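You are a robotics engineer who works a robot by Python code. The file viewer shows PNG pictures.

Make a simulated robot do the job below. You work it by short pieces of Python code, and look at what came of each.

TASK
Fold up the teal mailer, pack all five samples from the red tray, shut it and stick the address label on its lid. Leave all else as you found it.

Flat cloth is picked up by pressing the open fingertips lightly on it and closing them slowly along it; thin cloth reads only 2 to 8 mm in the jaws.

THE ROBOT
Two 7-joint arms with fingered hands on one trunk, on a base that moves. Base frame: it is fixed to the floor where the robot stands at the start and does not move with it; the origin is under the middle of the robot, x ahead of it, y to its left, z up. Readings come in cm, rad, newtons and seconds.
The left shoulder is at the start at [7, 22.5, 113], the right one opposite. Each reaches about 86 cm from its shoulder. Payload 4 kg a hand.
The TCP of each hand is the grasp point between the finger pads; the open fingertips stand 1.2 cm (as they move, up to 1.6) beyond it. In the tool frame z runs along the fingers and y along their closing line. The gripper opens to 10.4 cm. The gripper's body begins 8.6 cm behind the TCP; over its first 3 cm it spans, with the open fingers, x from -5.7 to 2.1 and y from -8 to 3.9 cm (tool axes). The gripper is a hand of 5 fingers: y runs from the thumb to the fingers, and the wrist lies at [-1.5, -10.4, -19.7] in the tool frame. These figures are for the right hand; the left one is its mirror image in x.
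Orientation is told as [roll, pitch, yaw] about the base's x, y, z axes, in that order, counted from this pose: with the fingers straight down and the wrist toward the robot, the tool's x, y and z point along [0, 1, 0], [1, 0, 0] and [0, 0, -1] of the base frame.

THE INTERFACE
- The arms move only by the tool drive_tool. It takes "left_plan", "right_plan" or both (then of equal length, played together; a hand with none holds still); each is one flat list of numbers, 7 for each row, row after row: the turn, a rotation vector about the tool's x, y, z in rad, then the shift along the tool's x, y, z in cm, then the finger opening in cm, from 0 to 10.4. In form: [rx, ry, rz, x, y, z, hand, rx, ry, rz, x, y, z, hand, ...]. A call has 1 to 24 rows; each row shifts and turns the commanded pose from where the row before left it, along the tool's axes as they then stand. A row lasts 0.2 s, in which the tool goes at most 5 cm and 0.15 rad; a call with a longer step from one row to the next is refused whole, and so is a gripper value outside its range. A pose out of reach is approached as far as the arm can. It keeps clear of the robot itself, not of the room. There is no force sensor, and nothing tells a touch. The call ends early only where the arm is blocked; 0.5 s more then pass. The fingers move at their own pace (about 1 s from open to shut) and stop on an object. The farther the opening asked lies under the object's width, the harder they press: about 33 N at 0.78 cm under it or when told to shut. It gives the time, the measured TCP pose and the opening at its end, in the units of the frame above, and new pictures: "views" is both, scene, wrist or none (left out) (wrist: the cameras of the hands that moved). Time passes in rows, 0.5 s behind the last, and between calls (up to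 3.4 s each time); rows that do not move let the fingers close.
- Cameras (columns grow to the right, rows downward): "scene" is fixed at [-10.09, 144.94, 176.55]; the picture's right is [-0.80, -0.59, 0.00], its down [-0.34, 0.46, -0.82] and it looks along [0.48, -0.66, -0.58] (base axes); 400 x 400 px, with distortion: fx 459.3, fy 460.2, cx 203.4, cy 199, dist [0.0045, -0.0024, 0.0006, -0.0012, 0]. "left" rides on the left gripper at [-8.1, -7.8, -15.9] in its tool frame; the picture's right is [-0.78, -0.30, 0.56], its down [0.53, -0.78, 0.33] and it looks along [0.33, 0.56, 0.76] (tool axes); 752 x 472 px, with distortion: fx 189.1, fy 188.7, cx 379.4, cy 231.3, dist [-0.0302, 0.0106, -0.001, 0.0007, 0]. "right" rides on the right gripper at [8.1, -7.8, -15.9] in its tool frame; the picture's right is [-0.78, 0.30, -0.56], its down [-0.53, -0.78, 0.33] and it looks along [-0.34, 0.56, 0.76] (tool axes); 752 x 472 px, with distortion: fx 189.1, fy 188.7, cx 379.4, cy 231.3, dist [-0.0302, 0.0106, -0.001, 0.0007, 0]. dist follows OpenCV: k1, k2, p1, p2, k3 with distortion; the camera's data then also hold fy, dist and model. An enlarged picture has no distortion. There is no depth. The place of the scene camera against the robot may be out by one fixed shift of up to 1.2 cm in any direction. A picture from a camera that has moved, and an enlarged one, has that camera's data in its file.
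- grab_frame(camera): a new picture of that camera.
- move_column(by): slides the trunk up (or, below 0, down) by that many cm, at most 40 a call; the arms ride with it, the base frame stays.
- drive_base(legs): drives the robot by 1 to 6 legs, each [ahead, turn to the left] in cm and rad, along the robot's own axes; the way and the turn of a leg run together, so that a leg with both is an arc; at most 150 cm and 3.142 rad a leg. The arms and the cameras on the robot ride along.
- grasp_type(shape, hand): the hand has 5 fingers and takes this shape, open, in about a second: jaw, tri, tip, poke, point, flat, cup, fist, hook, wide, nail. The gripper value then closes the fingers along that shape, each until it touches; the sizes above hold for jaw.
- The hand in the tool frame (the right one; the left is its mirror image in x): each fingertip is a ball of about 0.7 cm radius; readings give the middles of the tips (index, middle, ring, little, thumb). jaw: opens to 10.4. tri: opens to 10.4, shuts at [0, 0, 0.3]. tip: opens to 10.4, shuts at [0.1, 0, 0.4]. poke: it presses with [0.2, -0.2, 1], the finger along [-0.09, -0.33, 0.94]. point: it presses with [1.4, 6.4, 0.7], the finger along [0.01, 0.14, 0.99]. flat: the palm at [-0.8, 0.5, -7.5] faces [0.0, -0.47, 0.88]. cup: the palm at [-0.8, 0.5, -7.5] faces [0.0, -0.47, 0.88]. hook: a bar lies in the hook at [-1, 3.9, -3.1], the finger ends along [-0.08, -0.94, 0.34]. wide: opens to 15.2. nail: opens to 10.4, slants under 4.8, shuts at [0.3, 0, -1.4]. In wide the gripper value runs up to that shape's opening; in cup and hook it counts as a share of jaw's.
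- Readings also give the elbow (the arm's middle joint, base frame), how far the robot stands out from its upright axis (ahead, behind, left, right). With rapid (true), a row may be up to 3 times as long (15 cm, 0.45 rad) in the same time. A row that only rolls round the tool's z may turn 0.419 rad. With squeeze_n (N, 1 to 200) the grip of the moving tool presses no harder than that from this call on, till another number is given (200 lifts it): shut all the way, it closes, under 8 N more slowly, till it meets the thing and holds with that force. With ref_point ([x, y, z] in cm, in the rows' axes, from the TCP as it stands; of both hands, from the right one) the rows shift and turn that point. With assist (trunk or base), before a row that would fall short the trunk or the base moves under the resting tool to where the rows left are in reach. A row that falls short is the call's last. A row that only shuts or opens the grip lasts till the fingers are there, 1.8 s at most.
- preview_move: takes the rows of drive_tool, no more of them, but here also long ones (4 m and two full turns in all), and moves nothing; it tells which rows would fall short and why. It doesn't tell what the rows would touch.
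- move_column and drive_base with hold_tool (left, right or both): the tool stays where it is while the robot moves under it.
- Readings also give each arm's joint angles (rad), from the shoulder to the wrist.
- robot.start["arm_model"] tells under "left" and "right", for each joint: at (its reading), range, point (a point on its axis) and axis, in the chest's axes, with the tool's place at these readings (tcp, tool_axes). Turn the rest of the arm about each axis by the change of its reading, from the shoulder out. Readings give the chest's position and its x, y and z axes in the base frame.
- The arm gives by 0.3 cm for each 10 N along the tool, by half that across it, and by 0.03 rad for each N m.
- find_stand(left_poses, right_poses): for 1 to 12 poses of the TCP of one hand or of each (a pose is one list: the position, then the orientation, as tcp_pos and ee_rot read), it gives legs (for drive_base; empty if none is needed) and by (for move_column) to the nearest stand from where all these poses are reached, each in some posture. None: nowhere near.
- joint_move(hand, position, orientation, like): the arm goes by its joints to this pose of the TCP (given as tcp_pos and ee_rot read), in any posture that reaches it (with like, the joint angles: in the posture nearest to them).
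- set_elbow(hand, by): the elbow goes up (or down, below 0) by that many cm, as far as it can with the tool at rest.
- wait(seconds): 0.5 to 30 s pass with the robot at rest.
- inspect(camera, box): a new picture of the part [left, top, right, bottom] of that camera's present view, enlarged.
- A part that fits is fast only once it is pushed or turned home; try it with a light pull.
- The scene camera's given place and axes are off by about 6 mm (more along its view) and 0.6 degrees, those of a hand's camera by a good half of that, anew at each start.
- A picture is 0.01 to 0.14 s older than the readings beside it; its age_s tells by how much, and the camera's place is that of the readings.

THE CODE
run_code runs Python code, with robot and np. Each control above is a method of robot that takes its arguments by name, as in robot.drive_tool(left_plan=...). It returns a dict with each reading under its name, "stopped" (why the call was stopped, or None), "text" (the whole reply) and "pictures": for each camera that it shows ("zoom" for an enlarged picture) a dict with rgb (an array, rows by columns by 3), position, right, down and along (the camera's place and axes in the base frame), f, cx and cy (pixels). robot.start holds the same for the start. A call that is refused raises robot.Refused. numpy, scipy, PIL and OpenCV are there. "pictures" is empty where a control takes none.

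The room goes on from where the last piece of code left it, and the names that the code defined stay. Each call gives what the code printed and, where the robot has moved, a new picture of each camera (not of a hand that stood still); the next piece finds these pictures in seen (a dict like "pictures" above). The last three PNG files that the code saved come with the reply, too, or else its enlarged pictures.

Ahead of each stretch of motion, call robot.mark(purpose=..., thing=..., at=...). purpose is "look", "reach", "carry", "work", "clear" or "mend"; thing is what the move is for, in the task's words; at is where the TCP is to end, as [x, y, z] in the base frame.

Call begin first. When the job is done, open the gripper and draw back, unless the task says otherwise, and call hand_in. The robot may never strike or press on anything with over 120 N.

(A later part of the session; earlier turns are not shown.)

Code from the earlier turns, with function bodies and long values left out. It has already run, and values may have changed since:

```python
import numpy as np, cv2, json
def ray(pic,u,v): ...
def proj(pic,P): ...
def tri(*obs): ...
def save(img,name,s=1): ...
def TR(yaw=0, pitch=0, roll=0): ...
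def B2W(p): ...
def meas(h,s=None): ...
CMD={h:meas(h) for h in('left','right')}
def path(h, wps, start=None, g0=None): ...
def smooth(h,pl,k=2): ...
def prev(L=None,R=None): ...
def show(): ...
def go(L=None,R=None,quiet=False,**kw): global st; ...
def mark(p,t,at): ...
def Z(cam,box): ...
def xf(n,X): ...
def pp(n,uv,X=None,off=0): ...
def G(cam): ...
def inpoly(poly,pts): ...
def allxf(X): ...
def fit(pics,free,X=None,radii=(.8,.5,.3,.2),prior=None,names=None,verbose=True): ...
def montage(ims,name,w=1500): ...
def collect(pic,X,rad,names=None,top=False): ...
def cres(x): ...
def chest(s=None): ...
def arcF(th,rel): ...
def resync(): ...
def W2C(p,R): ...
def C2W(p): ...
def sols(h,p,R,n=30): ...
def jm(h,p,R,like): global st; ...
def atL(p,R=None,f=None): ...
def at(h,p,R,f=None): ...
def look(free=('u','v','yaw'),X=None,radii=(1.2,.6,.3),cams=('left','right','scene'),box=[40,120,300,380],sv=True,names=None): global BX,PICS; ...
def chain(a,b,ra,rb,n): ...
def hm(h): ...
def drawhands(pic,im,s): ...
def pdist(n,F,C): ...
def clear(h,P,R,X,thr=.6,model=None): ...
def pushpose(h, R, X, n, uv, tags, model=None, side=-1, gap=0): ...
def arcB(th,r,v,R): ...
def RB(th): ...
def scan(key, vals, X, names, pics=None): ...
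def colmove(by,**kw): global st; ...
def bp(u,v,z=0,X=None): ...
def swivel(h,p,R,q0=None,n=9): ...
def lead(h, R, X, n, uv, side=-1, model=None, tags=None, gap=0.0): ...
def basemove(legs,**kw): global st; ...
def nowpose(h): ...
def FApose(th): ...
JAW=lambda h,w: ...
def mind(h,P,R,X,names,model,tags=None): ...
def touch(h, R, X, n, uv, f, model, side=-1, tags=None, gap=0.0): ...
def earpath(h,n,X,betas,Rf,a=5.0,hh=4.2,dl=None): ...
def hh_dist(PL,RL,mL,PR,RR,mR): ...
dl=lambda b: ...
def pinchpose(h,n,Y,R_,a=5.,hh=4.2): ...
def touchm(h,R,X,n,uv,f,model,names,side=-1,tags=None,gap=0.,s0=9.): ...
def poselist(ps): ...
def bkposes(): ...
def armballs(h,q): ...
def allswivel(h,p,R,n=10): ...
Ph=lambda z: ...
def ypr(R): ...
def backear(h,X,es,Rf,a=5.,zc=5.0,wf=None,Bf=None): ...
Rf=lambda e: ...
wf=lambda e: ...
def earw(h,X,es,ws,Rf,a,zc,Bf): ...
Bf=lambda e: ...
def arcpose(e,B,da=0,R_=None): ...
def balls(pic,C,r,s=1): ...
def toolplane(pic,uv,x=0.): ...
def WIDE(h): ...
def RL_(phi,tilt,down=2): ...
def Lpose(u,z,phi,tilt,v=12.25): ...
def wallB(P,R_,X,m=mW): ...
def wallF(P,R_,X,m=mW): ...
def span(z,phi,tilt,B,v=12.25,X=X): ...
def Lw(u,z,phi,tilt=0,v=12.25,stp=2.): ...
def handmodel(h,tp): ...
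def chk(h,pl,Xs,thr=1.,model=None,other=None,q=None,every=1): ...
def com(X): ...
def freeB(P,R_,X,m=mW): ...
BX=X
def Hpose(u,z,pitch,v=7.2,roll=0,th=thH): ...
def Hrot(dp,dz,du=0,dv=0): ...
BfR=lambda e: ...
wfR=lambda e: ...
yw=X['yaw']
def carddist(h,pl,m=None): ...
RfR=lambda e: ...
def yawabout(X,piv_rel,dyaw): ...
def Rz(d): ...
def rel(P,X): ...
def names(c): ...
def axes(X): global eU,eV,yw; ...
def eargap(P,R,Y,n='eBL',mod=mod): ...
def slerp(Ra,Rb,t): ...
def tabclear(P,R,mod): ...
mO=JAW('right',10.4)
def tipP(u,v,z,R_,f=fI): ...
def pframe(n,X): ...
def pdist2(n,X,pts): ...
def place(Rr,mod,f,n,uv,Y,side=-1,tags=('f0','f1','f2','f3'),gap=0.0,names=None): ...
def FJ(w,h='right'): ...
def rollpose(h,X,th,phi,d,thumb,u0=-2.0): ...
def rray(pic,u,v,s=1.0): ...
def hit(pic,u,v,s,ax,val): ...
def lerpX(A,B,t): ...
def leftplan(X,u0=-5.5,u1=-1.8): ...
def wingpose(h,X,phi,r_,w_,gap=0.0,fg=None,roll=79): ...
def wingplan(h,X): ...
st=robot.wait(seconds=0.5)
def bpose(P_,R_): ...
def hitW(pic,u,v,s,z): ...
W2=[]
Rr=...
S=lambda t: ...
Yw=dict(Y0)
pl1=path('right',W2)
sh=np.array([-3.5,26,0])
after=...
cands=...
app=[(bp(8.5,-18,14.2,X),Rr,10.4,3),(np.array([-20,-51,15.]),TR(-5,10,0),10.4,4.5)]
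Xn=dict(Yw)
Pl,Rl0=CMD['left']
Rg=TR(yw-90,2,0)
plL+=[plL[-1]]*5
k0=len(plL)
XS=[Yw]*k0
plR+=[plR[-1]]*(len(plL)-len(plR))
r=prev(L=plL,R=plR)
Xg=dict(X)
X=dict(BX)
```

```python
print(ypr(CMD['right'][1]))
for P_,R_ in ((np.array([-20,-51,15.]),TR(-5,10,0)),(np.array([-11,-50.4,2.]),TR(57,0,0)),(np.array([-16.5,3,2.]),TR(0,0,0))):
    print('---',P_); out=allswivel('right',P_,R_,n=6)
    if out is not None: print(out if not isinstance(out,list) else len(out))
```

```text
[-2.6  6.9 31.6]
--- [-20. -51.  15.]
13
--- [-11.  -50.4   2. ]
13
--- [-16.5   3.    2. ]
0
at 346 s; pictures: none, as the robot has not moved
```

```python
for P_,R_ in ((np.array([-20,-51,15.]),TR(-5,10,0)),(np.array([-11,-50.4,2.]),TR(57,0,0)),(np.array([-16.5,-3,2.]),TR(0,0,0)),(np.array([-16.5,3,2.]),TR(20,0,0)),(np.array([-16.5,-7,2.]),TR(0,0,0))):
    print('---',P_); out=allswivel('right',P_,R_,n=6)
    for o_ in out: print(np.round(o_,2) if not isinstance(o_,tuple) else [np.round(a_,2) for a_ in o_])
```

```text
--- [-20. -51.  15.]
[-0.4   2.24 -0.67  2.17 -0.78 -0.52  2.87]
[-0.46  2.3  -0.66  2.17 -0.82 -0.58  2.97]
[-0.46  2.29 -0.66  2.17 -0.82 -0.57  2.96]
[-0.46  2.29 -0.66  2.17 -0.82 -0.57  2.96]
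[-0.46  2.29 -0.66  2.17 -0.82 -0.57  2.96]
[-0.46  2.29 -0.66  2.17 -0.82 -0.57  2.96]
[-0.46  2.29 -0.66  2.17 -0.82 -0.57  2.96]
[-0.25  2.14 -0.71  2.17 -0.63 -0.43  2.64]
[-0.11  2.06 -0.76  2.17 -0.46 -0.37  2.39]
[ 0.03  2.   -0.84  2.17 -0.27 -0.34  2.15]
[ 0.17  1.95 -0.92  2.17 -0.09 -0.33  1.92]
[ 0.33  1.92 -1.03  2.17  0.09 -0.33  1.69]
[ 0.51  1.89 -1.16  2.17  0.26 -0.34  1.48]
--- [-11.  -50.4   2. ]
[ 0.52  1.12 -0.75  1.2  -1.22  1.04  1.78]
[ 0.4   1.04 -0.5   1.2  -1.37  1.14  1.81]
[ 0.32  0.94 -0.26  1.2  -1.55  1.26  1.82]
[ 0.29  0.81 -0.04  1.2  -1.74  1.4   1.81]
[ 0.31  0.67  0.16  1.2  -1.94  1.54  1.77]
[ 0.35  0.54  0.35  1.2  -2.15  1.67  1.71]
[ 0.41  0.42  0.53  1.2  -2.37  1.78  1.61]
[ 0.67  1.17 -1.01  1.2  -1.07  0.97  1.74]
[ 0.84  1.2  -1.27  1.2  -0.94  0.9   1.69]
[ 1.01  1.21 -1.53  1.2  -0.81  0.85  1.63]
[ 1.19  1.21 -1.79  1.2  -0.67  0.81  1.56]
[ 1.35  1.18 -2.04  1.2  -0.52  0.77  1.48]
[ 1.5   1.14 -2.28  1.2  -0.35  0.74  1.39]
--- [-16.5  -3.    2. ]
--- [-16.5   3.    2. ]
--- [-16.5  -7.    2. ]
at 346 s; pictures: none, as the robot has not moved
```

```python
for P_,R_ in ((np.array([-16.5,-7,2.]),TR(0,0,0)),(np.array([-16.5,3,2.]),TR(0,0,0)),(np.array([-16.5,3,2.]),TR(25,0,0)),(np.array([-16.5,3,2.]),TR(90,0,0)),(np.array([-22,-36,2.]),TR(0,0,0)),(np.array([-22,-36,2.]),TR(45,0,0))):
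    out=sols('right',P_,R_,n=24); print('---',P_,ypr(R_),len(out))
    out=sorted([np.array(o_ if not isinstance(o_,tuple) else o_[0]) for o_ in out],key=lambda q:(q[5]>0,q[1]))
    for o_ in out[::max(1,len(out)//7)]: print(np.round(o_,2))
```

```text
--- [-16.5  -7.    2. ] [0. 0. 0.] 16
[-0.21 -0.36 -0.37  1.99 -0.52 -1.24  0.13]
[-0.19 -0.31 -0.4   1.99 -0.5  -1.27  0.19]
[-0.15 -0.23 -0.46  1.99 -0.47 -1.31  0.28]
[ 1.34  0.31 -2.12  1.99  0.43 -1.36  2.03]
[ 0.55  0.41 -1.27  1.99  0.04 -1.55  1.26]
[ 0.    0.02 -0.66  1.99  2.8   1.44 -2.57]
[ 1.44  0.24 -2.24  1.99 -2.66  1.3  -0.99]
[ 1.21  0.38 -1.98  1.99 -2.77  1.41 -1.24]
--- [-16.5   3.    2. ] [0. 0. 0.] 16
[-0.07 -0.33 -0.66  1.77 -0.64 -1.33  0.5 ]
[-0.03 -0.29 -0.7   1.77 -0.6  -1.37  0.56]
[-0.01 -0.26 -0.73  1.77 -0.58 -1.39  0.59]
[ 0.04 -0.21 -0.78  1.77 -0.53 -1.43  0.66]
[ 0.33  0.01 -1.07  1.77 -0.26 -1.58  1.01]
[-0.02 -0.28 -0.71  1.77  2.55  1.38 -2.57]
[ 0.25 -0.04 -0.99  1.77  2.81  1.55 -2.23]
[ 1.11  0.1  -1.86  1.77 -2.73  1.51 -1.3 ]
--- [-16.5   3.    2. ] [25.  0.  0.] 10
[-0.11 -0.37 -0.5   1.83 -0.33 -1.25 -0.11]
[-0.11 -0.36 -0.5   1.83 -0.32 -1.25 -0.11]
[-0.1  -0.35 -0.51  1.83 -0.32 -1.25 -0.09]
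[-0.08 -0.32 -0.53  1.83 -0.3  -1.26 -0.06]
[-0.07 -0.31 -0.55  1.83 -0.3  -1.27 -0.04]
[-0.04 -0.25 -0.59  1.83 -0.27 -1.29  0.04]
[ 0.07 -0.11 -0.72  1.83 -0.18 -1.33  0.22]
[ 0.9   0.27 -1.61  1.83  0.29 -1.27  1.22]
[ 1.33  0.15 -2.07  1.83 -2.7   1.11 -1.46]
[ 1.22  0.2  -1.95  1.83 -2.73  1.16 -1.59]
--- [-16.5   3.    2. ] [90.  0.  0.] 14
[ 0.21 -0.29 -0.33  1.6   0.41 -1.66 -1.16]
[ 0.34 -0.02 -0.62  1.6   0.7  -1.49 -0.89]
[ 1.55  0.14 -2.29  1.6   1.84 -0.22 -0.41]
[ 0.67  0.26 -1.1   1.6   1.05 -1.15 -0.59]
[ 0.27 -0.15 -0.47  1.6  -2.58  1.59  2.12]
[ 0.43  0.08 -0.75  1.6  -2.32  1.4   2.35]
[ 1.31  0.28 -1.95  1.6  -1.64  0.51  2.81]
--- [-22. -36.   2.] [0. 0. 0.] 19
[ 1.54 -0.35  2.47  2.21 -0.35 -1.34 -2.4 ]
[-0.35  0.2   0.28  2.21  0.39 -1.27 -0.14]
[-0.42  0.92 -0.11  2.21  0.37 -0.97  0.65]
[-0.06  1.3  -0.68  2.21  0.23 -0.84  1.18]
[ 1.55 -0.34  2.48  2.21  2.79  1.33  0.72]
[ 1.58 -0.31  2.51  2.21  2.78  1.32  0.69]
[-0.32  0.12  0.33  2.21 -2.77  1.3   2.91]
[-0.34  0.15  0.31  2.21 -2.76  1.29  2.95]
[-0.43  0.76 -0.02  2.21 -2.75  1.03 -2.67]
[-0.34  1.12 -0.3   2.21 -2.83  0.9  -2.24]
--- [-22. -36.   2.] [45.  0.  0.] 19
[ 1.49 -0.23  2.3   2.01 -0.91 -1.56 -2.84]
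[-0.13  0.16  0.48  2.01  0.82 -1.67 -1.05]
[-0.23  1.26 -0.34  2.01  1.31 -0.61 -0.46]
[ 1.66  1.37 -2.49  2.01  1.27 -0.18 -0.14]
[ 1.59  1.39 -2.4   2.01  1.29 -0.2  -0.17]
[ 1.33 -0.35  2.11  2.01  2.37  1.72  0.44]
[ 1.42 -0.29  2.21  2.01  2.3   1.64  0.36]
[-0.18  0.28  0.4   2.01 -2.24  1.57  2.17]
[-0.3   0.63  0.19  2.01 -2.05  1.24  2.39]
[ 1.54  1.39 -2.35  2.01 -1.84  0.21  2.95]
at 346 s; pictures: none, as the robot has not moved
```

```python
Pl,Rl0=CMD['left']; rl=rel(Pl,X); rl[2]=3.25; RlRel=Rz(-X['yaw'])@Rl0
Xn=dict(X);Xn.update(v=-27.0,u=-13.0,yaw=-1.0)
plL=[(Pl,Rl0,0.0)]*1
for t in 0.5-0.5*np.cos(np.pi*np.arange(1,11)/10):
    Y=lerpX(X,Xn,t); plL.append((bp(*rl,Y),Rz(Y['yaw']-1*t)@RlRel,0.0))
plR=path('right',[(np.array([-20,-51,15.]),TR(-5,10,0),10.4,2.5),(np.array([-21,-53,14.]),TR(5,0,0),10.4,2.5)])
r=prev(L=plL,R=plR); print(r['text'][:200])
if 'every row' in r['text']:
    mark('carry','teal mailer',plL[-1][0])
    go(L=plL,R=plR)
    look(('u','v','yaw','B','lid','wL','wR'),Xn,radii=(2.0,1.2,0.6,0.3),box=[160,100,330,270]); X=dict(BX); axes(X)
```

```text
n 11 k 1 every row is in reach
left fingertips at the last pose, as now bent (base frame): [[39.0, 53.2, 88.4], [40.7, 53.3, 88.7], [42.4, 53.5, 88.9], [43.9, 53.7, 90.2], [39.4, 55.1, 88.7]]
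right fingertips at the last pose, as now bent (base frame): [[47.5, 17.7, 99.6], [48.0, 16.1, 99.5], [48.6, 14.4, 99.9], [48.6, 12.9, 101.8], [36.3, 14.2, 99.8]]
every row is in reach
left fingertips at the last pose, as now bent (base frame): [[39.0, 53.2, 88.4], [40.7, 53.3, 88.7], [42.4, 53.5, 88.9], [43.9, 53.7, 90.2], [39.4, 55.1, 88.7]]
right fingertips 
left tcp [-17.18 -14.87   3.18] err [-0.04  0.11 -0.07] [-0.     0.     0.004] w 0.22 elbow [-22.  25.  28.] q [ 1.05  0.28 -1.58  1.56 -1.76  0.79  2.64]
right tcp [-20.92 -53.12  13.94] err [ 0.08 -0.12 -0.06] [-0.001 -0.004 -0.001] w 9.72 elbow [-50. -56.  58.] q [-0.15  2.07 -0.7   2.   -0.68 -0.03  2.52]
{'u': (-12.9, ''), 'v': (-27.01, ''), 'yaw': (-0.68, ''), 'B': (87.17, 26), 'lid': (1.98, 94), 'wL': (91.62, 22), 'wR': (89.01, 90)} med 0.046
at 351 s; pictures: scene, right, left, a.png, b.png, c.png
```

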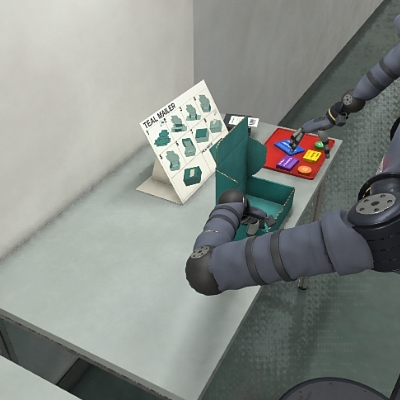

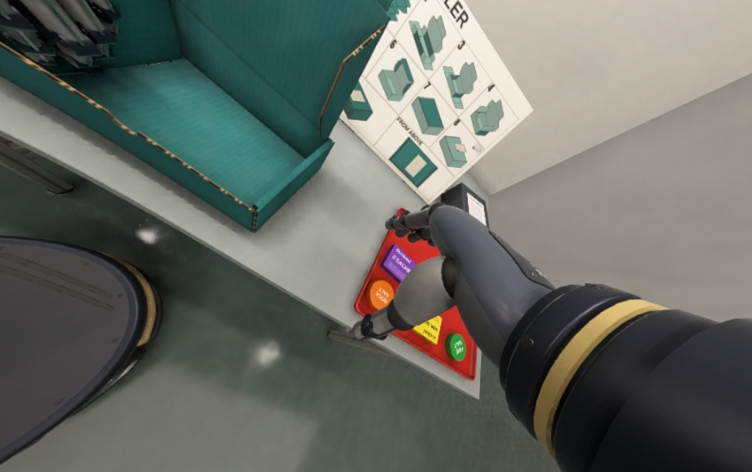

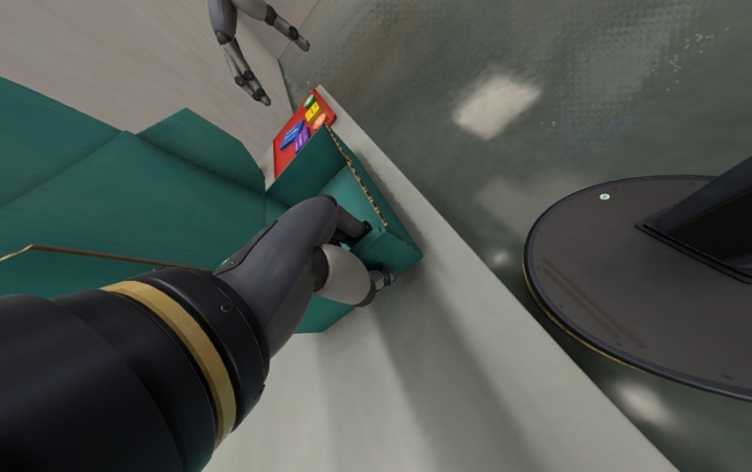

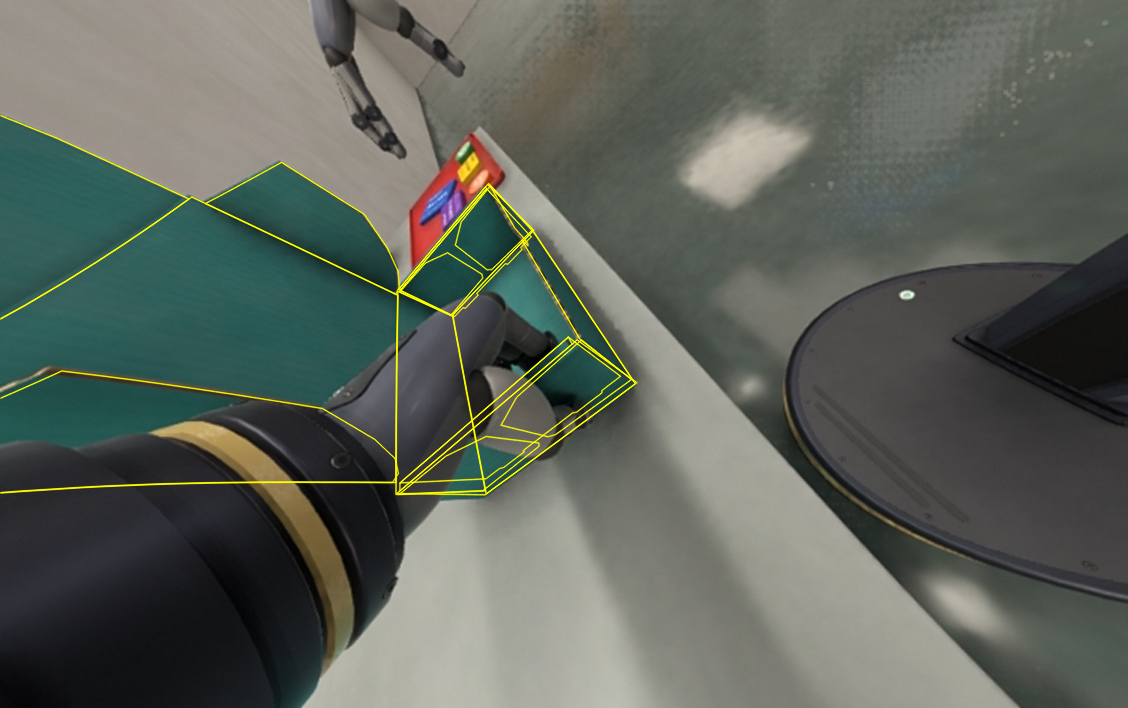

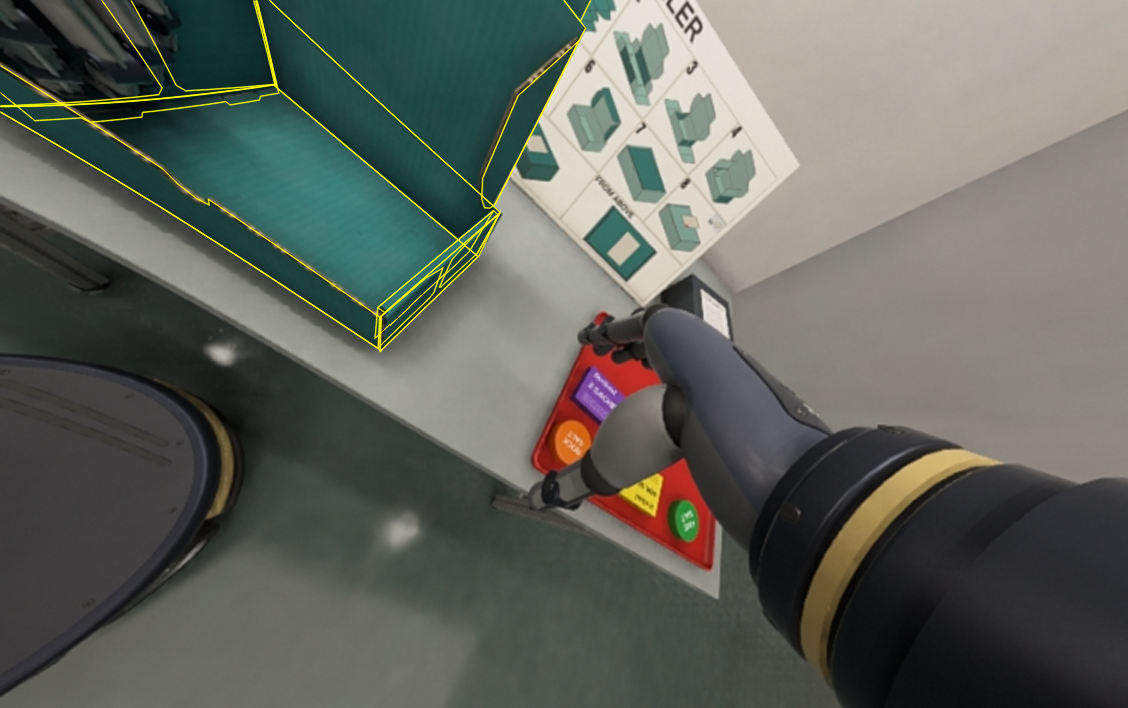

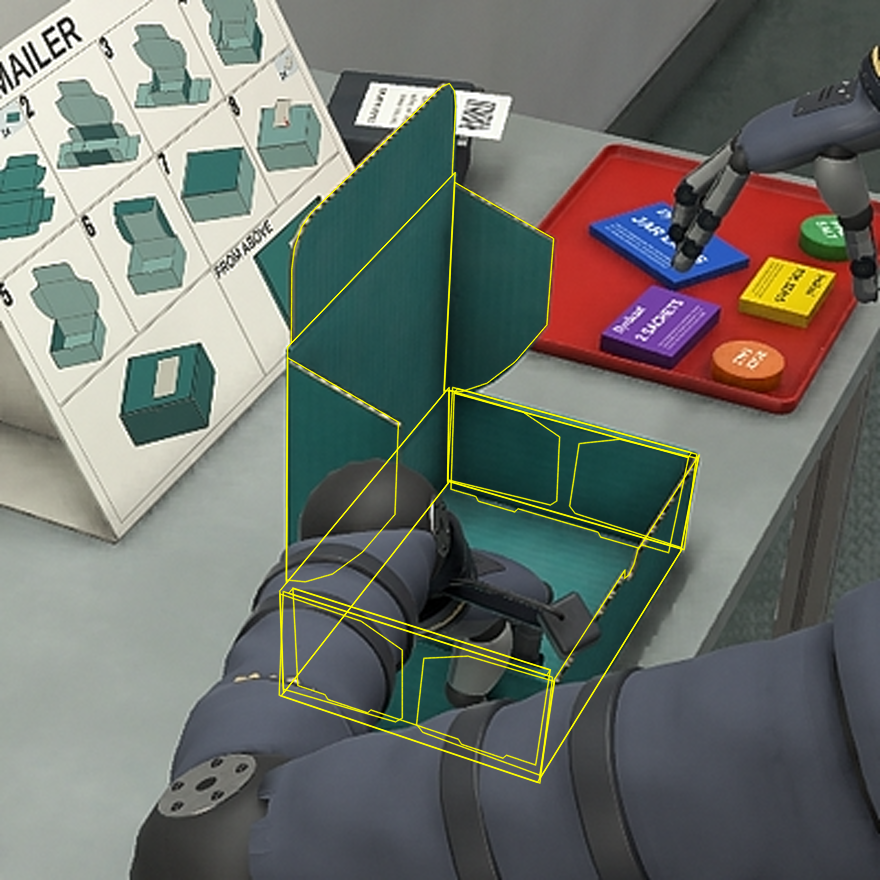

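```python
p=Z('scene',[250,0,400,150]); save(p['rgb'],'a.png',2); pw=p
pr=G('right'); save(pr['rgb'],'b.png',1.5)
p2=Z('right',[330,240,500,410]); save(p2['rgb'],'c.png',1.5)
print(st['stands out'])
```

```text
[49.5, 27.0, 35.9, 58.8]
at 354 s; pictures: a.png, b.png, c.png
```

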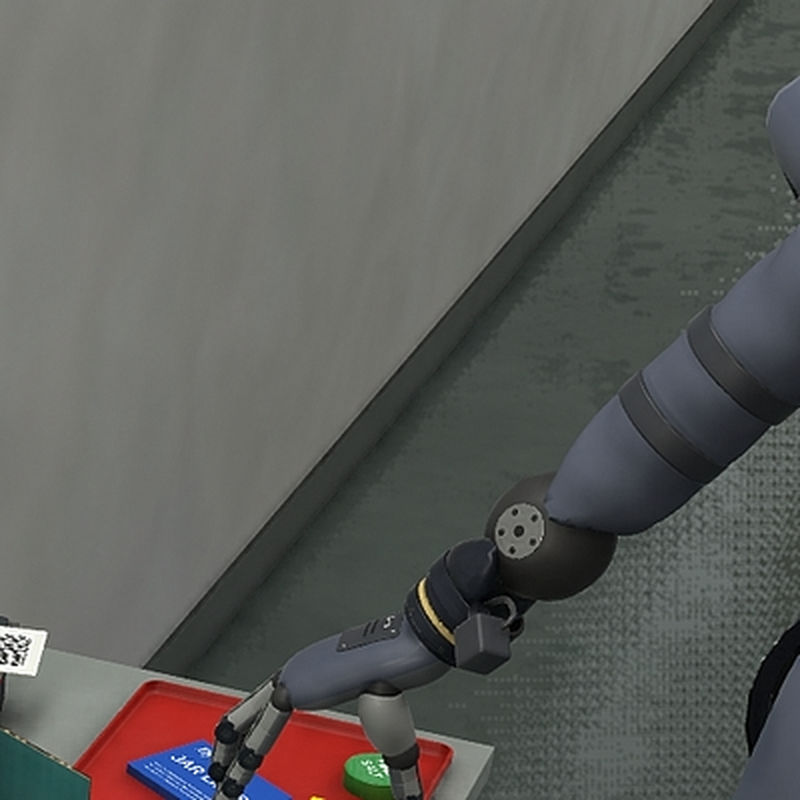

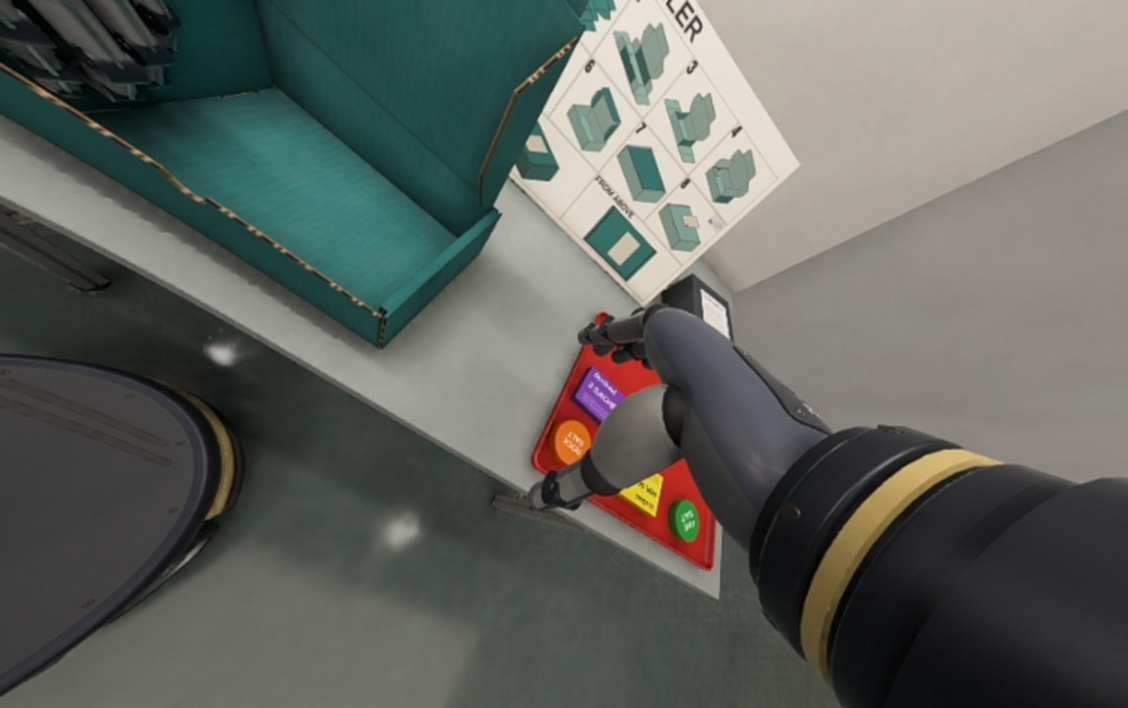

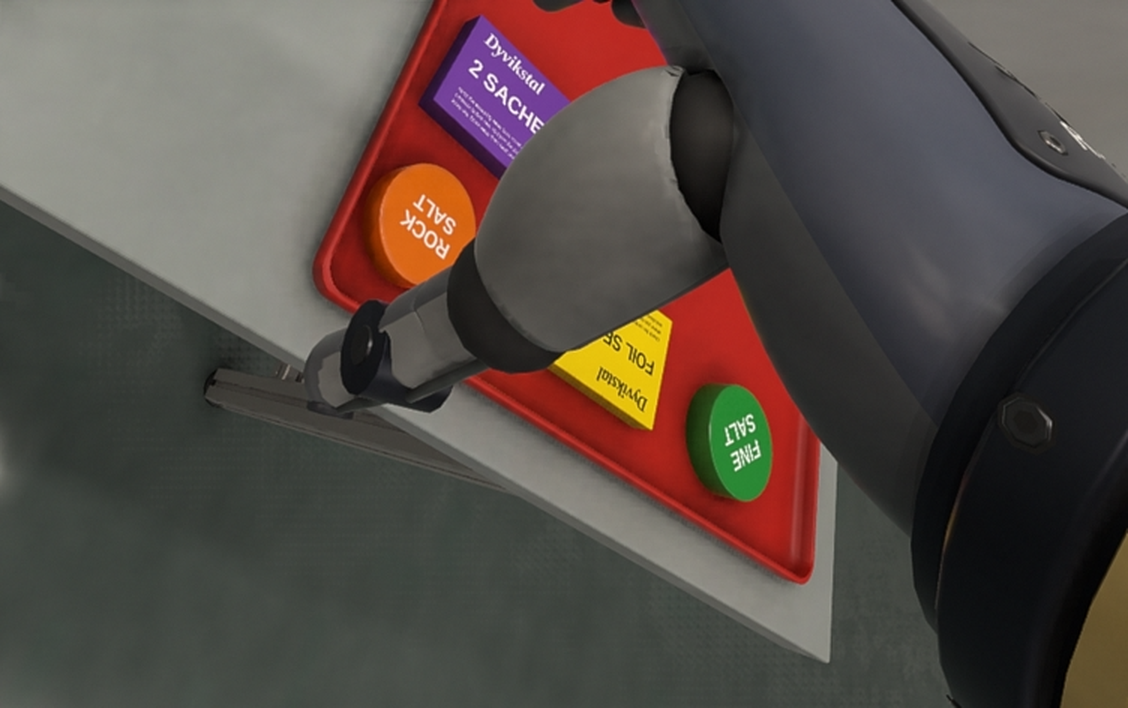

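```python
for u_,v_ in ((750,0),(400,410),(185,672)): print('scene wall base',hitW(pw,u_,v_,2,-85.9).round(0))
print('table corner',hitW(pw,494,747,2,0).round(1),hitW(p2,830,661,1.5,0).round(1))
print('leg foot',hitW(p2,210,390,1.5,-85.9).round(0))
def proj_W(pic,P_):
    return proj(pic,np.array(P_))
o,d=ray(pr,900/1.5,215/1.5); print(o,d,[ (o+d*(u_-o[0])/d[0]).round(0) for u_ in (45,)])
o,d=ray(pr,1100/1.5,123/1.5); print([ (o+d*(u_-o[0])/d[0]).round(0) for u_ in (45,)])
```

```text
scene wall base [  41. -790.  -86.]
scene wall base [  47. -391.  -86.]
scene wall base [  48. -263.  -86.]
table corner [-25.6 -93.3   0. ] [-25.4 -93.3   0. ]
leg foot [-21. -89. -86.]
[-29.737 -44.843  29.731] [ 0.834 -0.551  0.037] [array([ 45., -94.,  33.])]
[array([ 45., -94.,  50.])]
at 354 s; pictures: none, as the robot has not moved
```

```python
Pl,Rl0=CMD['left']
plL=path('left',[(bp(-4.6,12.2,3.5,X),Rl0,4,4,2),(bp(-5.6,12.4,7,X),Rl0,7,4,1),(bp(-7,13.2,10.8,X),Rl0,8,4,1),(np.array([-27,22,12.5]),TR(-88,0,0),10.4,4.5)])
plL=plL[:3]+smooth('left',plL,1)[3:]
print([clear('left',p,R_,X,1.0,JAW('left',g_)) for p,R_,g_ in plL[:7]])
r=prev(L=plL); print(r['text'][:100])
if 'every row' in r['text']:
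    mark('clear','teal mailer',plL[-1][0])
    go(L=plL)
    st=robot.set_elbow(hand='right',by=-25); show()
    print(st['stands out'],st['robot x, y, heading'])
def simlegs(legs,n=8):
    x_,y_,h_=st['robot x, y, heading']; c=B2W(np.array([x_,y_,0.]))[:2]; h0=h_-np.radians(9.2); hh=h0; c0=c.copy(); out=[]
    for a_,t_ in legs:
        for i in range(n):
            hm_=hh+t_/n/2; c=c+a_/n*np.array([np.cos(hm_),np.sin(hm_)]); hh+=t_/n; out.append((c.copy(),hh))
    return c0,h0,out
def legcheck(legs):
    c0,h0,out=simlegs(legs); worst={}
    for c,hh in out:
        Rr=Rz(np.degrees(hh-h0))
        for h in ('left','right'):
            Pm,Rm=meas(h); Pn=Rr@(Pm-np.r_[c0,0])+np.r_[c,0]; mod=JAW(h,10.4); pts=Pn+mod[0]@(Rr@Rm).T
            d=min((pdist2(k,X,pts)[0]-mod[1]).min() for k in ('F','lid','tuck','wL','wR','oL','oR')); worst[h]=min(worst.get(h,99),d)
    return out[-1][0].round(1),round(np.degrees(out[-1][1]),1),{k:round(v,1) for k,v in worst.items()},c0.round(1)
for legs in ([[-18,0.5],[-18,0],[0,-1.0],[18,0],[21.5,0.538]],[[-24,0.5],[-13,0],[0,-1.0],[19,0],[22,0.538]],[[-26,0.6],[-6,0],[0,-1.2],[12,0],[24,0.638]]): print(legs,legcheck(legs))
```

```text
['eFL:thv0.7 oL:thv0.5 iL:f0v0.1', '', 'F:f0^0.7', 'F:f0^0.4', '', '', '']
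n 14 k 1 every row is in reach
left fingertips at the last pose, as now bent (base frame): [[23.5, 88.1, 98.0], [25.2, 88.5, 98.2], [26.8, 89.0, 98.4], [28.2, 89.3, 99.7], [23.7, 90.0, 98.2]]
every row is in reach
left fingertips at the last pose, as now bent (base frame): [[23.5, 88.1, 98.0
left tcp [-27.01  22.21  12.28] err [-0.01  0.21 -0.22] [0.004 0.004 0.002] w 10.33 elbow [-48.  52.  43.] q [ 1.06  1.57 -1.51  2.27 -1.28  0.82  2.08]
right tcp [-20.91 -53.03  13.83] err [ 0.09 -0.03 -0.17] [ 0.    -0.004 -0.001] w 9.72 elbow [-50. -56.  58.] q [-0.14  2.07 -0.7   2.   -0.68 -0.02  2.52]
left tcp [-27.04  22.22  12.29] err [-0.04  0.22 -0.21] [0.005 0.004 0.002] w 10.33 elbow [-47.  52.  43.] q [ 1.06  1.57 -1.51  2.27 -1.29  0.82  2.08]
right tcp [-20.96 -53.02  13.85] err [ 0.04 -0.02 -0.15] [-0.    -0.006 -0.001] w 9.72 elbow [-50. -56.  58.] q [-0.13  2.07 -0.71  2.   -0.54 -0.02  2.38]
[47.3, 27.0, 62.3, 58.9] [-3.07, 58.59, 0.123]
[[-18, 0.5], [-18, 0], [0, -1.0], [18, 0], [21.5, 0.538]] (array([-56.2, -30.1]), np.float64(0.0), {'left': np.float64(5.3), 'right': np.float64(0.0)}, array([-58.6,  -3.5]))
[[-24, 0.5], [-13, 0], [0, -1.0], [19, 0], [22, 0.538]] (array([-56.2, -29.8]), np.float64(0.0), {'left': np.float64(5.5), 'right': np.float64(4.2)}, array([-58.6,  -3.5]))
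[[-26, 0.6], [-6, 0], [0, -1.2], [12, 0], [24, 0.638]] (array([-56.3, -27.9]), np.float64(0.0), {'left': np.float64(6.0), 'right': np.float64(2.7)}, array([-58.6,  -3.5]))
at 362 s; pictures: scene, left
```

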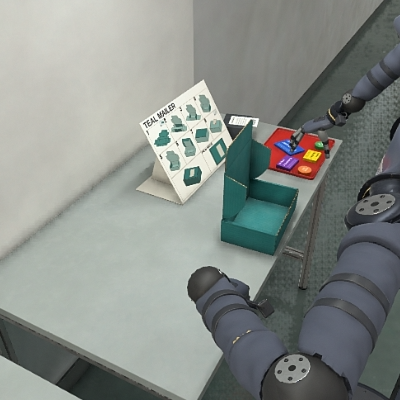

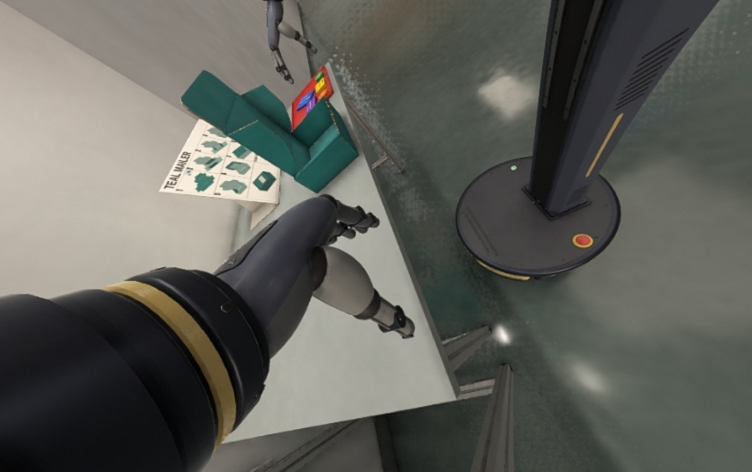

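```python
mark('reach','samples in the red tray',np.array([-18.5,-79,14]))
basemove([[-24,0.5],[-13,0],[0,-1.0],[19,0],[22,0.538]])
print(st['stopped'],st['robot x, y, heading'],B2W(np.array(st['chest position'])))
show()
look(('u','v','yaw','B','lid','wL','wR'),X,radii=(1.0,0.6,0.3),box=[190,100,340,250]); X=dict(BX); axes(X)
```

```text
base None [-55.901 -29.321  43.93 ] [3.68, 33.64, 0.168]
None [3.68, 33.64, 0.168] [-55.901 -29.321  43.93 ]
left tcp [-25.57  -2.47  12.36] err [-0.2  -0.09  0.06] [0. 0. 0.] w 10.33 elbow [-47.  26.  43.] q [ 1.05  1.57 -1.51  2.27 -1.29  0.82  2.08]
right tcp [-16.   -77.53  13.95] err [-0.12 -0.04  0.13] [0. 0. 0.] w 9.72 elbow [-45. -82.  58.] q [-0.14  2.07 -0.7   2.   -0.53 -0.02  2.37]
{'u': (-13.22, ''), 'v': (-26.39, ''), 'yaw': (0.61, ''), 'B': (92.89, 5), 'lid': (-0.64, 57), 'wL': (96.21, 27), 'wR': (90.11, 19)} med 0.086
at 370 s; pictures: scene, right, left, a.png, b.png, c.png
```

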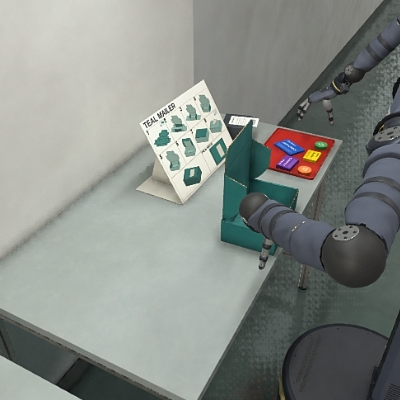

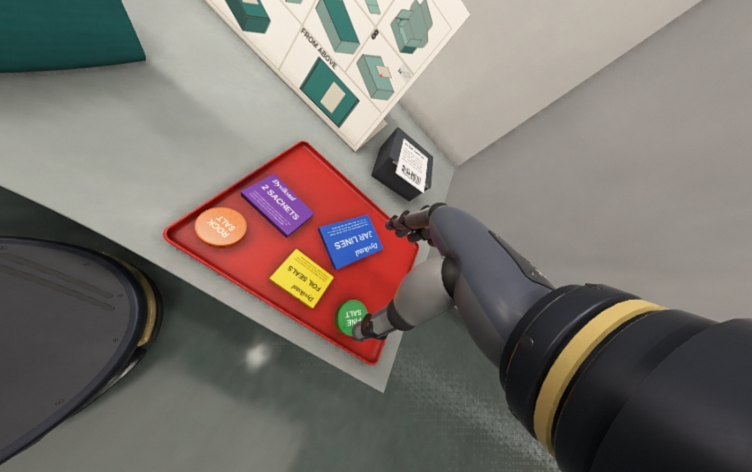

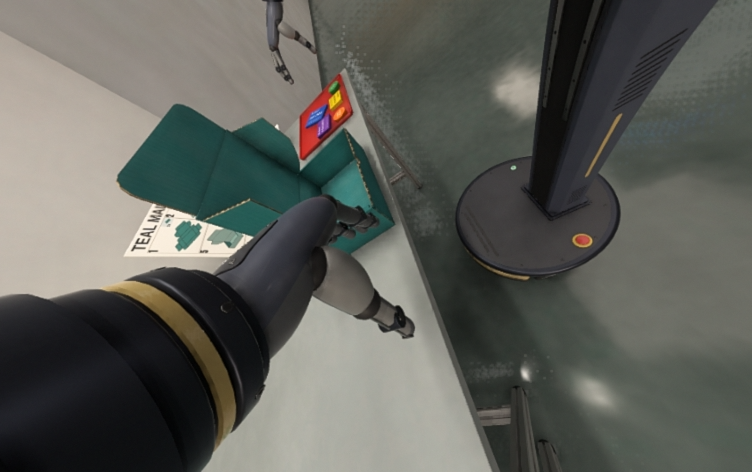

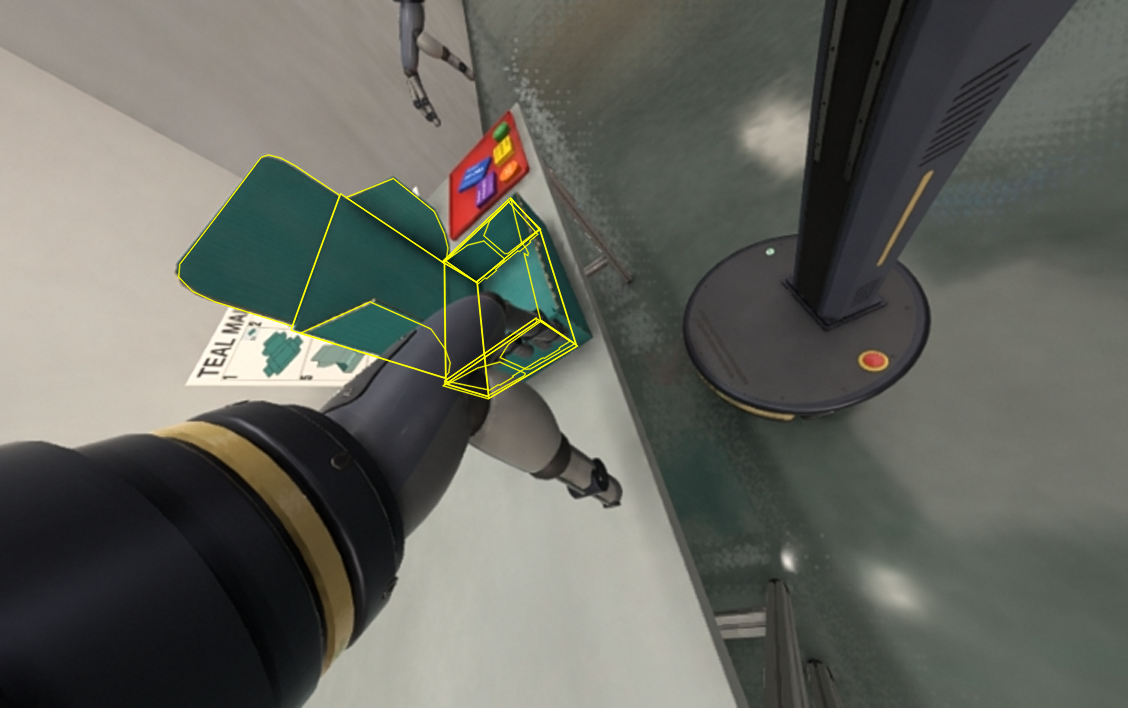

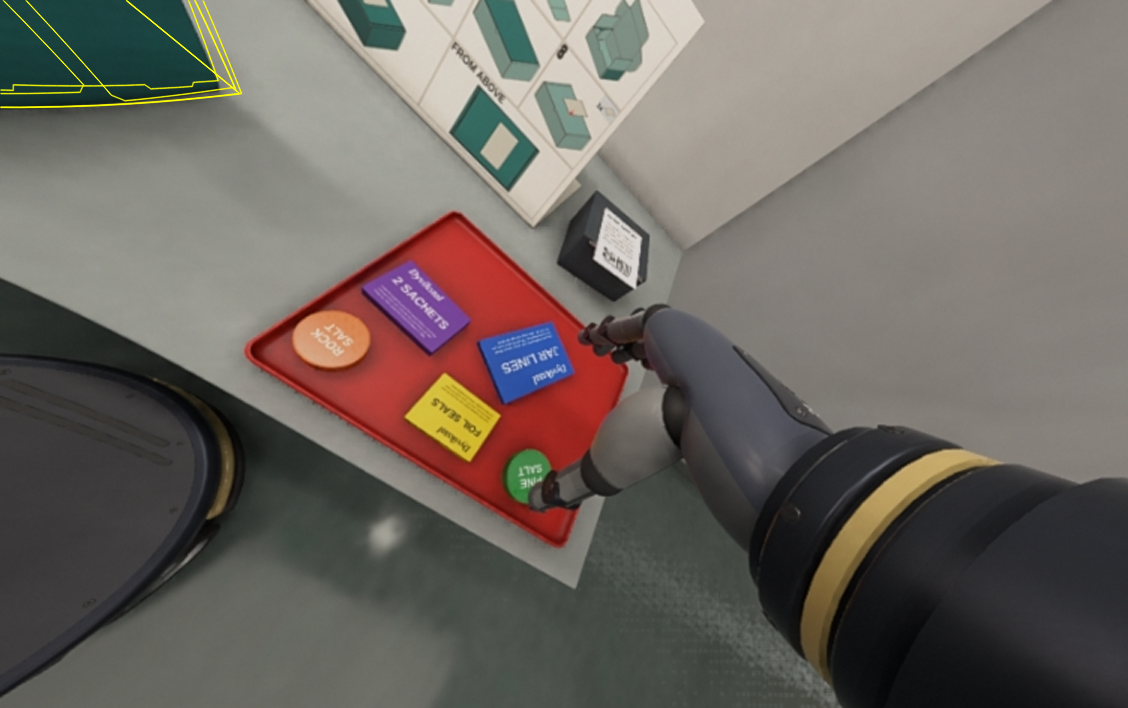

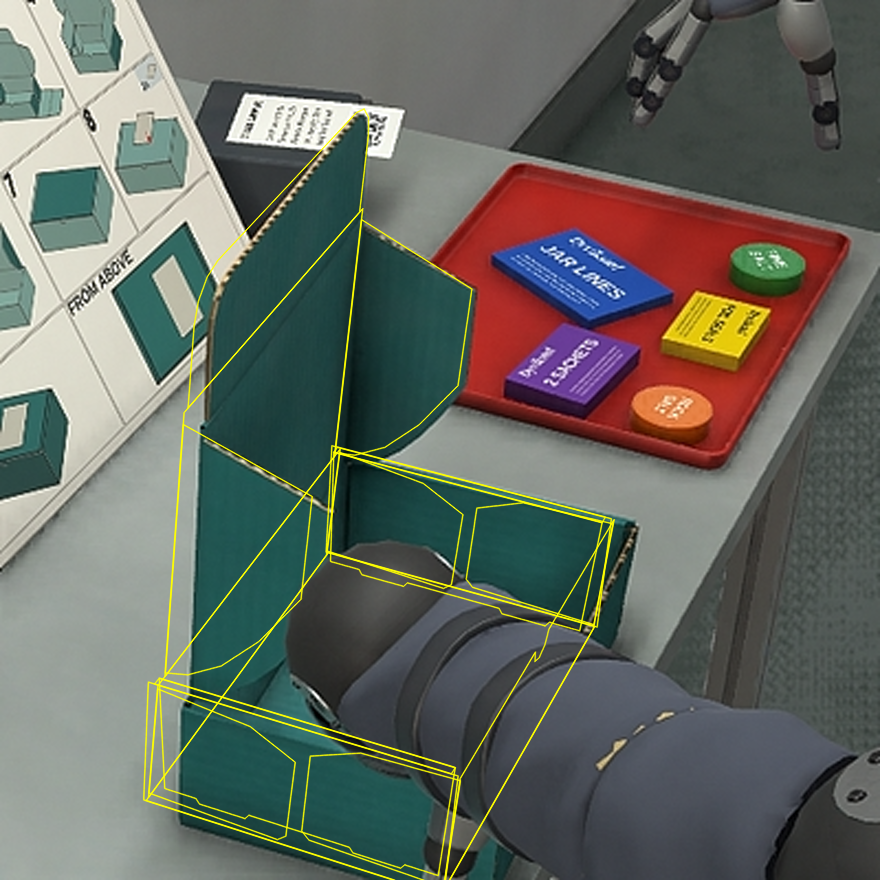

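```python
Xg=dict(X);Xg.update(u=-14.8,v=-25.8,yaw=1.5,B=88,F=87,lid=0.5,wL=91.6,wR=90)
look(('u','v','yaw','B','F','lid','wL','wR'),Xg,radii=(1.2,0.7,0.3),box=[190,100,340,270]); X=dict(BX); axes(X)
import shutil; shutil.copy('c.png','o.png')
zs=Z('scene',[266,124,338,180]); save(zs['rgb'],'a.png',2.5)
zr=Z('right',[185,160,400,345]); save(zr['rgb'],'b.png',1.5)
shutil.copy('o.png','c.png')
```

```text
{'u': (-15.08, ''), 'v': (-26.1, ''), 'yaw': (2.79, ''), 'B': (87.84, 26), 'F': (89.3, 53), 'lid': (2.64, 90), 'wL': (92.67, 36), 'wR': (89.12, 70)} med 0.063
at 375 s; pictures: a.png, b.png, c.png
```

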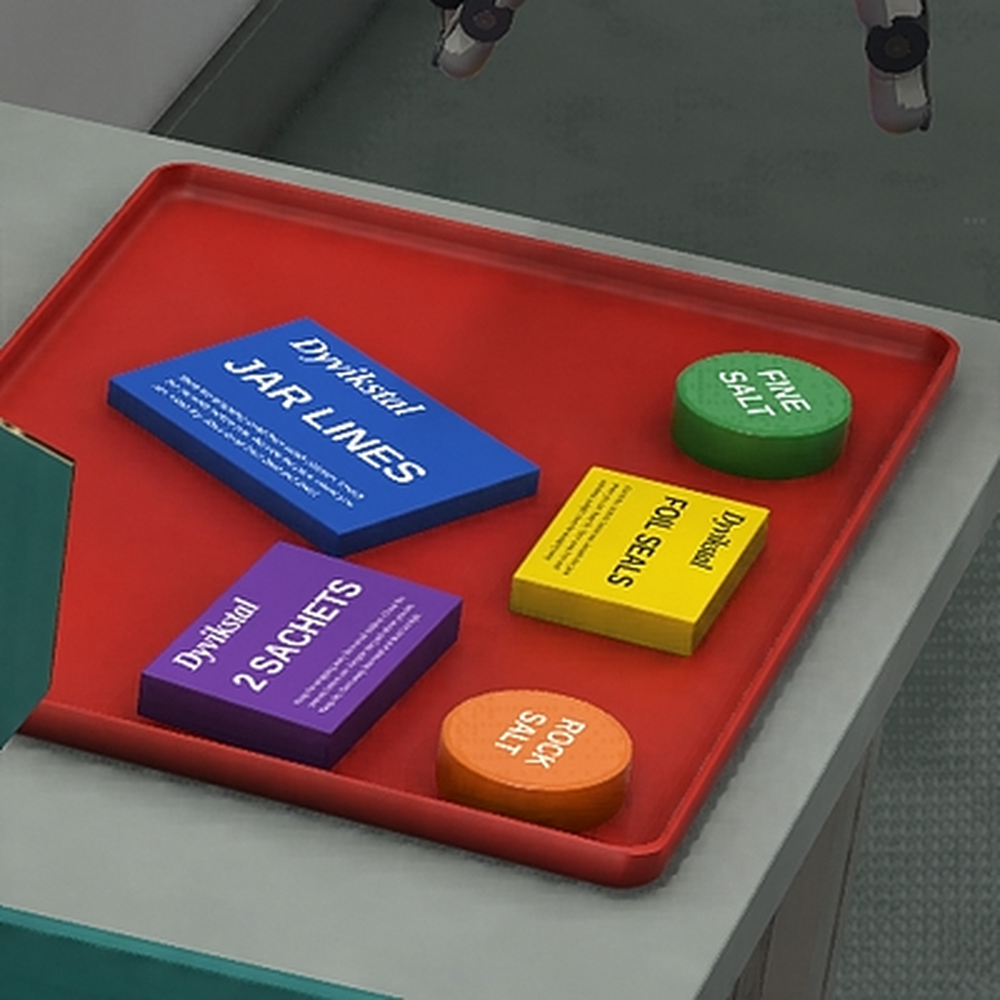

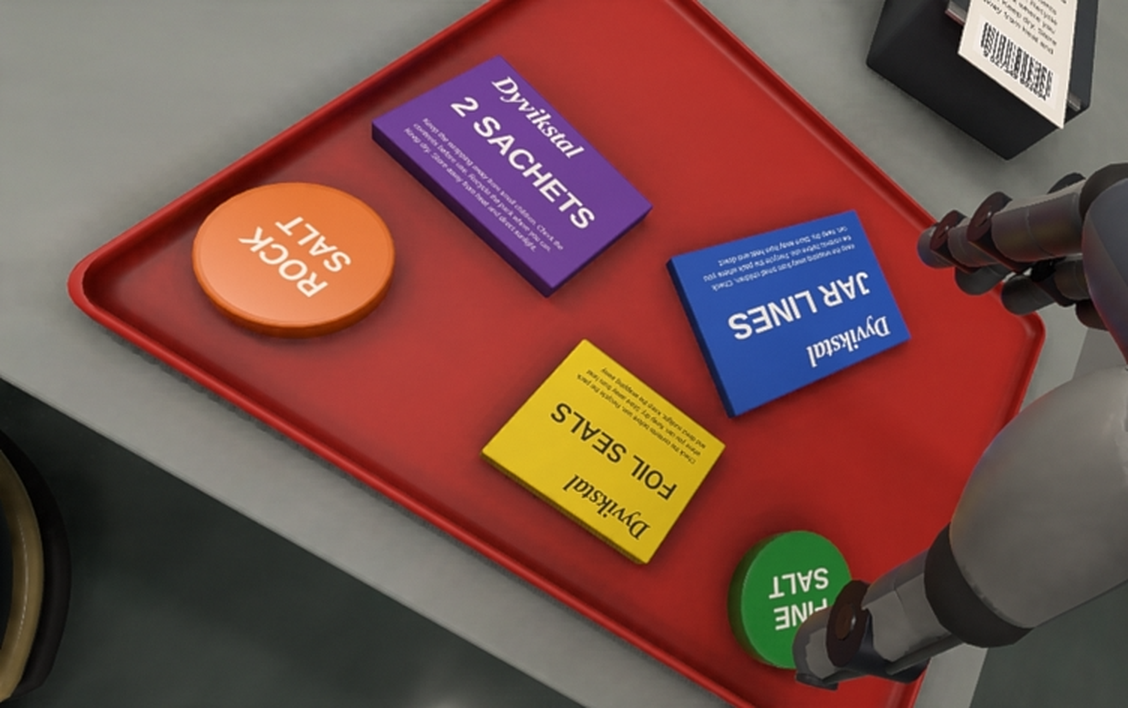

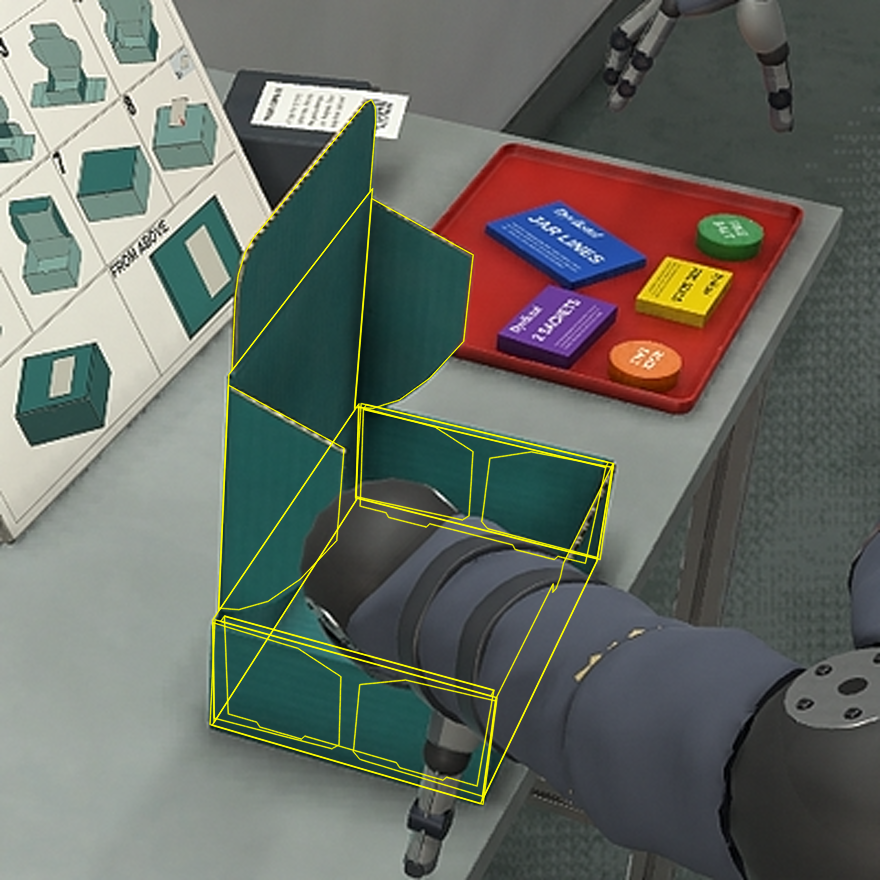

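```python
S={'blue':[((108,380),(857,211)),((306,318),(911,338)),((539,468),(736,414)),((334,537),(672,258))],
'purple':[((141,674),(500,56)),((278,542),(652,204)),((462,600),(551,285)),((328,737),(374,122))],
'yellow':[((512,584),(586,339)),((594,466),(726,446)),((769,506),(649,558)),((692,626),(482,452))],
'orange':[((537,742),(294,255))],'green':[((763,395),(800,597))]}
for k,v in S.items():
    for a,b in v:
        print(k,tri((zs,a[0]/2.5,a[1]/2.5),(zr,b[0]/1.5,b[1]/1.5)))
show()
```

```text
blue (array([ -1.543, -75.874,   1.147]), [0.15, 0.15])
blue (array([ -5.559, -81.908,   1.235]), [0.1, 0.1])
blue (array([-14.296, -76.307,   1.239]), [0.12, 0.12])
blue (array([-10.288, -70.198,   1.072]), [0.1, 0.1])
purple (array([ -8.213, -59.86 ,   1.648]), [0.14, 0.14])
purple (array([ -9.252, -68.103,   1.754]), [0.15, 0.15])
purple (array([-14.715, -67.422,   1.719]), [0.16, 0.16])
purple (array([-13.644, -59.188,   1.575]), [0.16, 0.16])
yellow (array([-15.471, -69.691,   1.245]), [0.18, 0.18])
yellow (array([-15.751, -76.612,   1.53 ]), [0.14, 0.14])
yellow (array([-20.764, -76.404,   1.64 ]), [0.18, 0.18])
yellow (array([-20.635, -69.53 ,   1.334]), [0.1, 0.1])
orange (array([-18.799, -61.125,   1.749]), [0.07, 0.07])
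green (array([-18.995, -82.456,   1.739]), [0.12, 0.12])
left tcp [-25.57  -2.47  12.36] err [-0.2  -0.09  0.06] [0. 0. 0.] w 10.33 elbow [-47.  26.  43.] q [ 1.05  1.57 -1.51  2.27 -1.29  0.82  2.08]
right tcp [-16.   -77.53  13.95] err [-0.12 -0.04  0.13] [0. 0. 0.] w 9.72 elbow [-45. -82.  58.] q [-0.14  2.07 -0.7   2.   -0.53 -0.02  2.37]
at 375 s; pictures: none, as the robot has not moved
```

```python
gr=G('right'); gs=G('scene')
save(gr['rgb'],'r_full.png',1.5)
save(gs['rgb'],'s_full.png',2.5)
save(zs['rgb'],'zs.png',2.5)
print(gr.keys())
import inspect as _i
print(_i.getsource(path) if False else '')
```

```text
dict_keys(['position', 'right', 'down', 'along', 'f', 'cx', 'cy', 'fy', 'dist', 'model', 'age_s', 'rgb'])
at 377 s; pictures: r_full.png, s_full.png, zs.png
```

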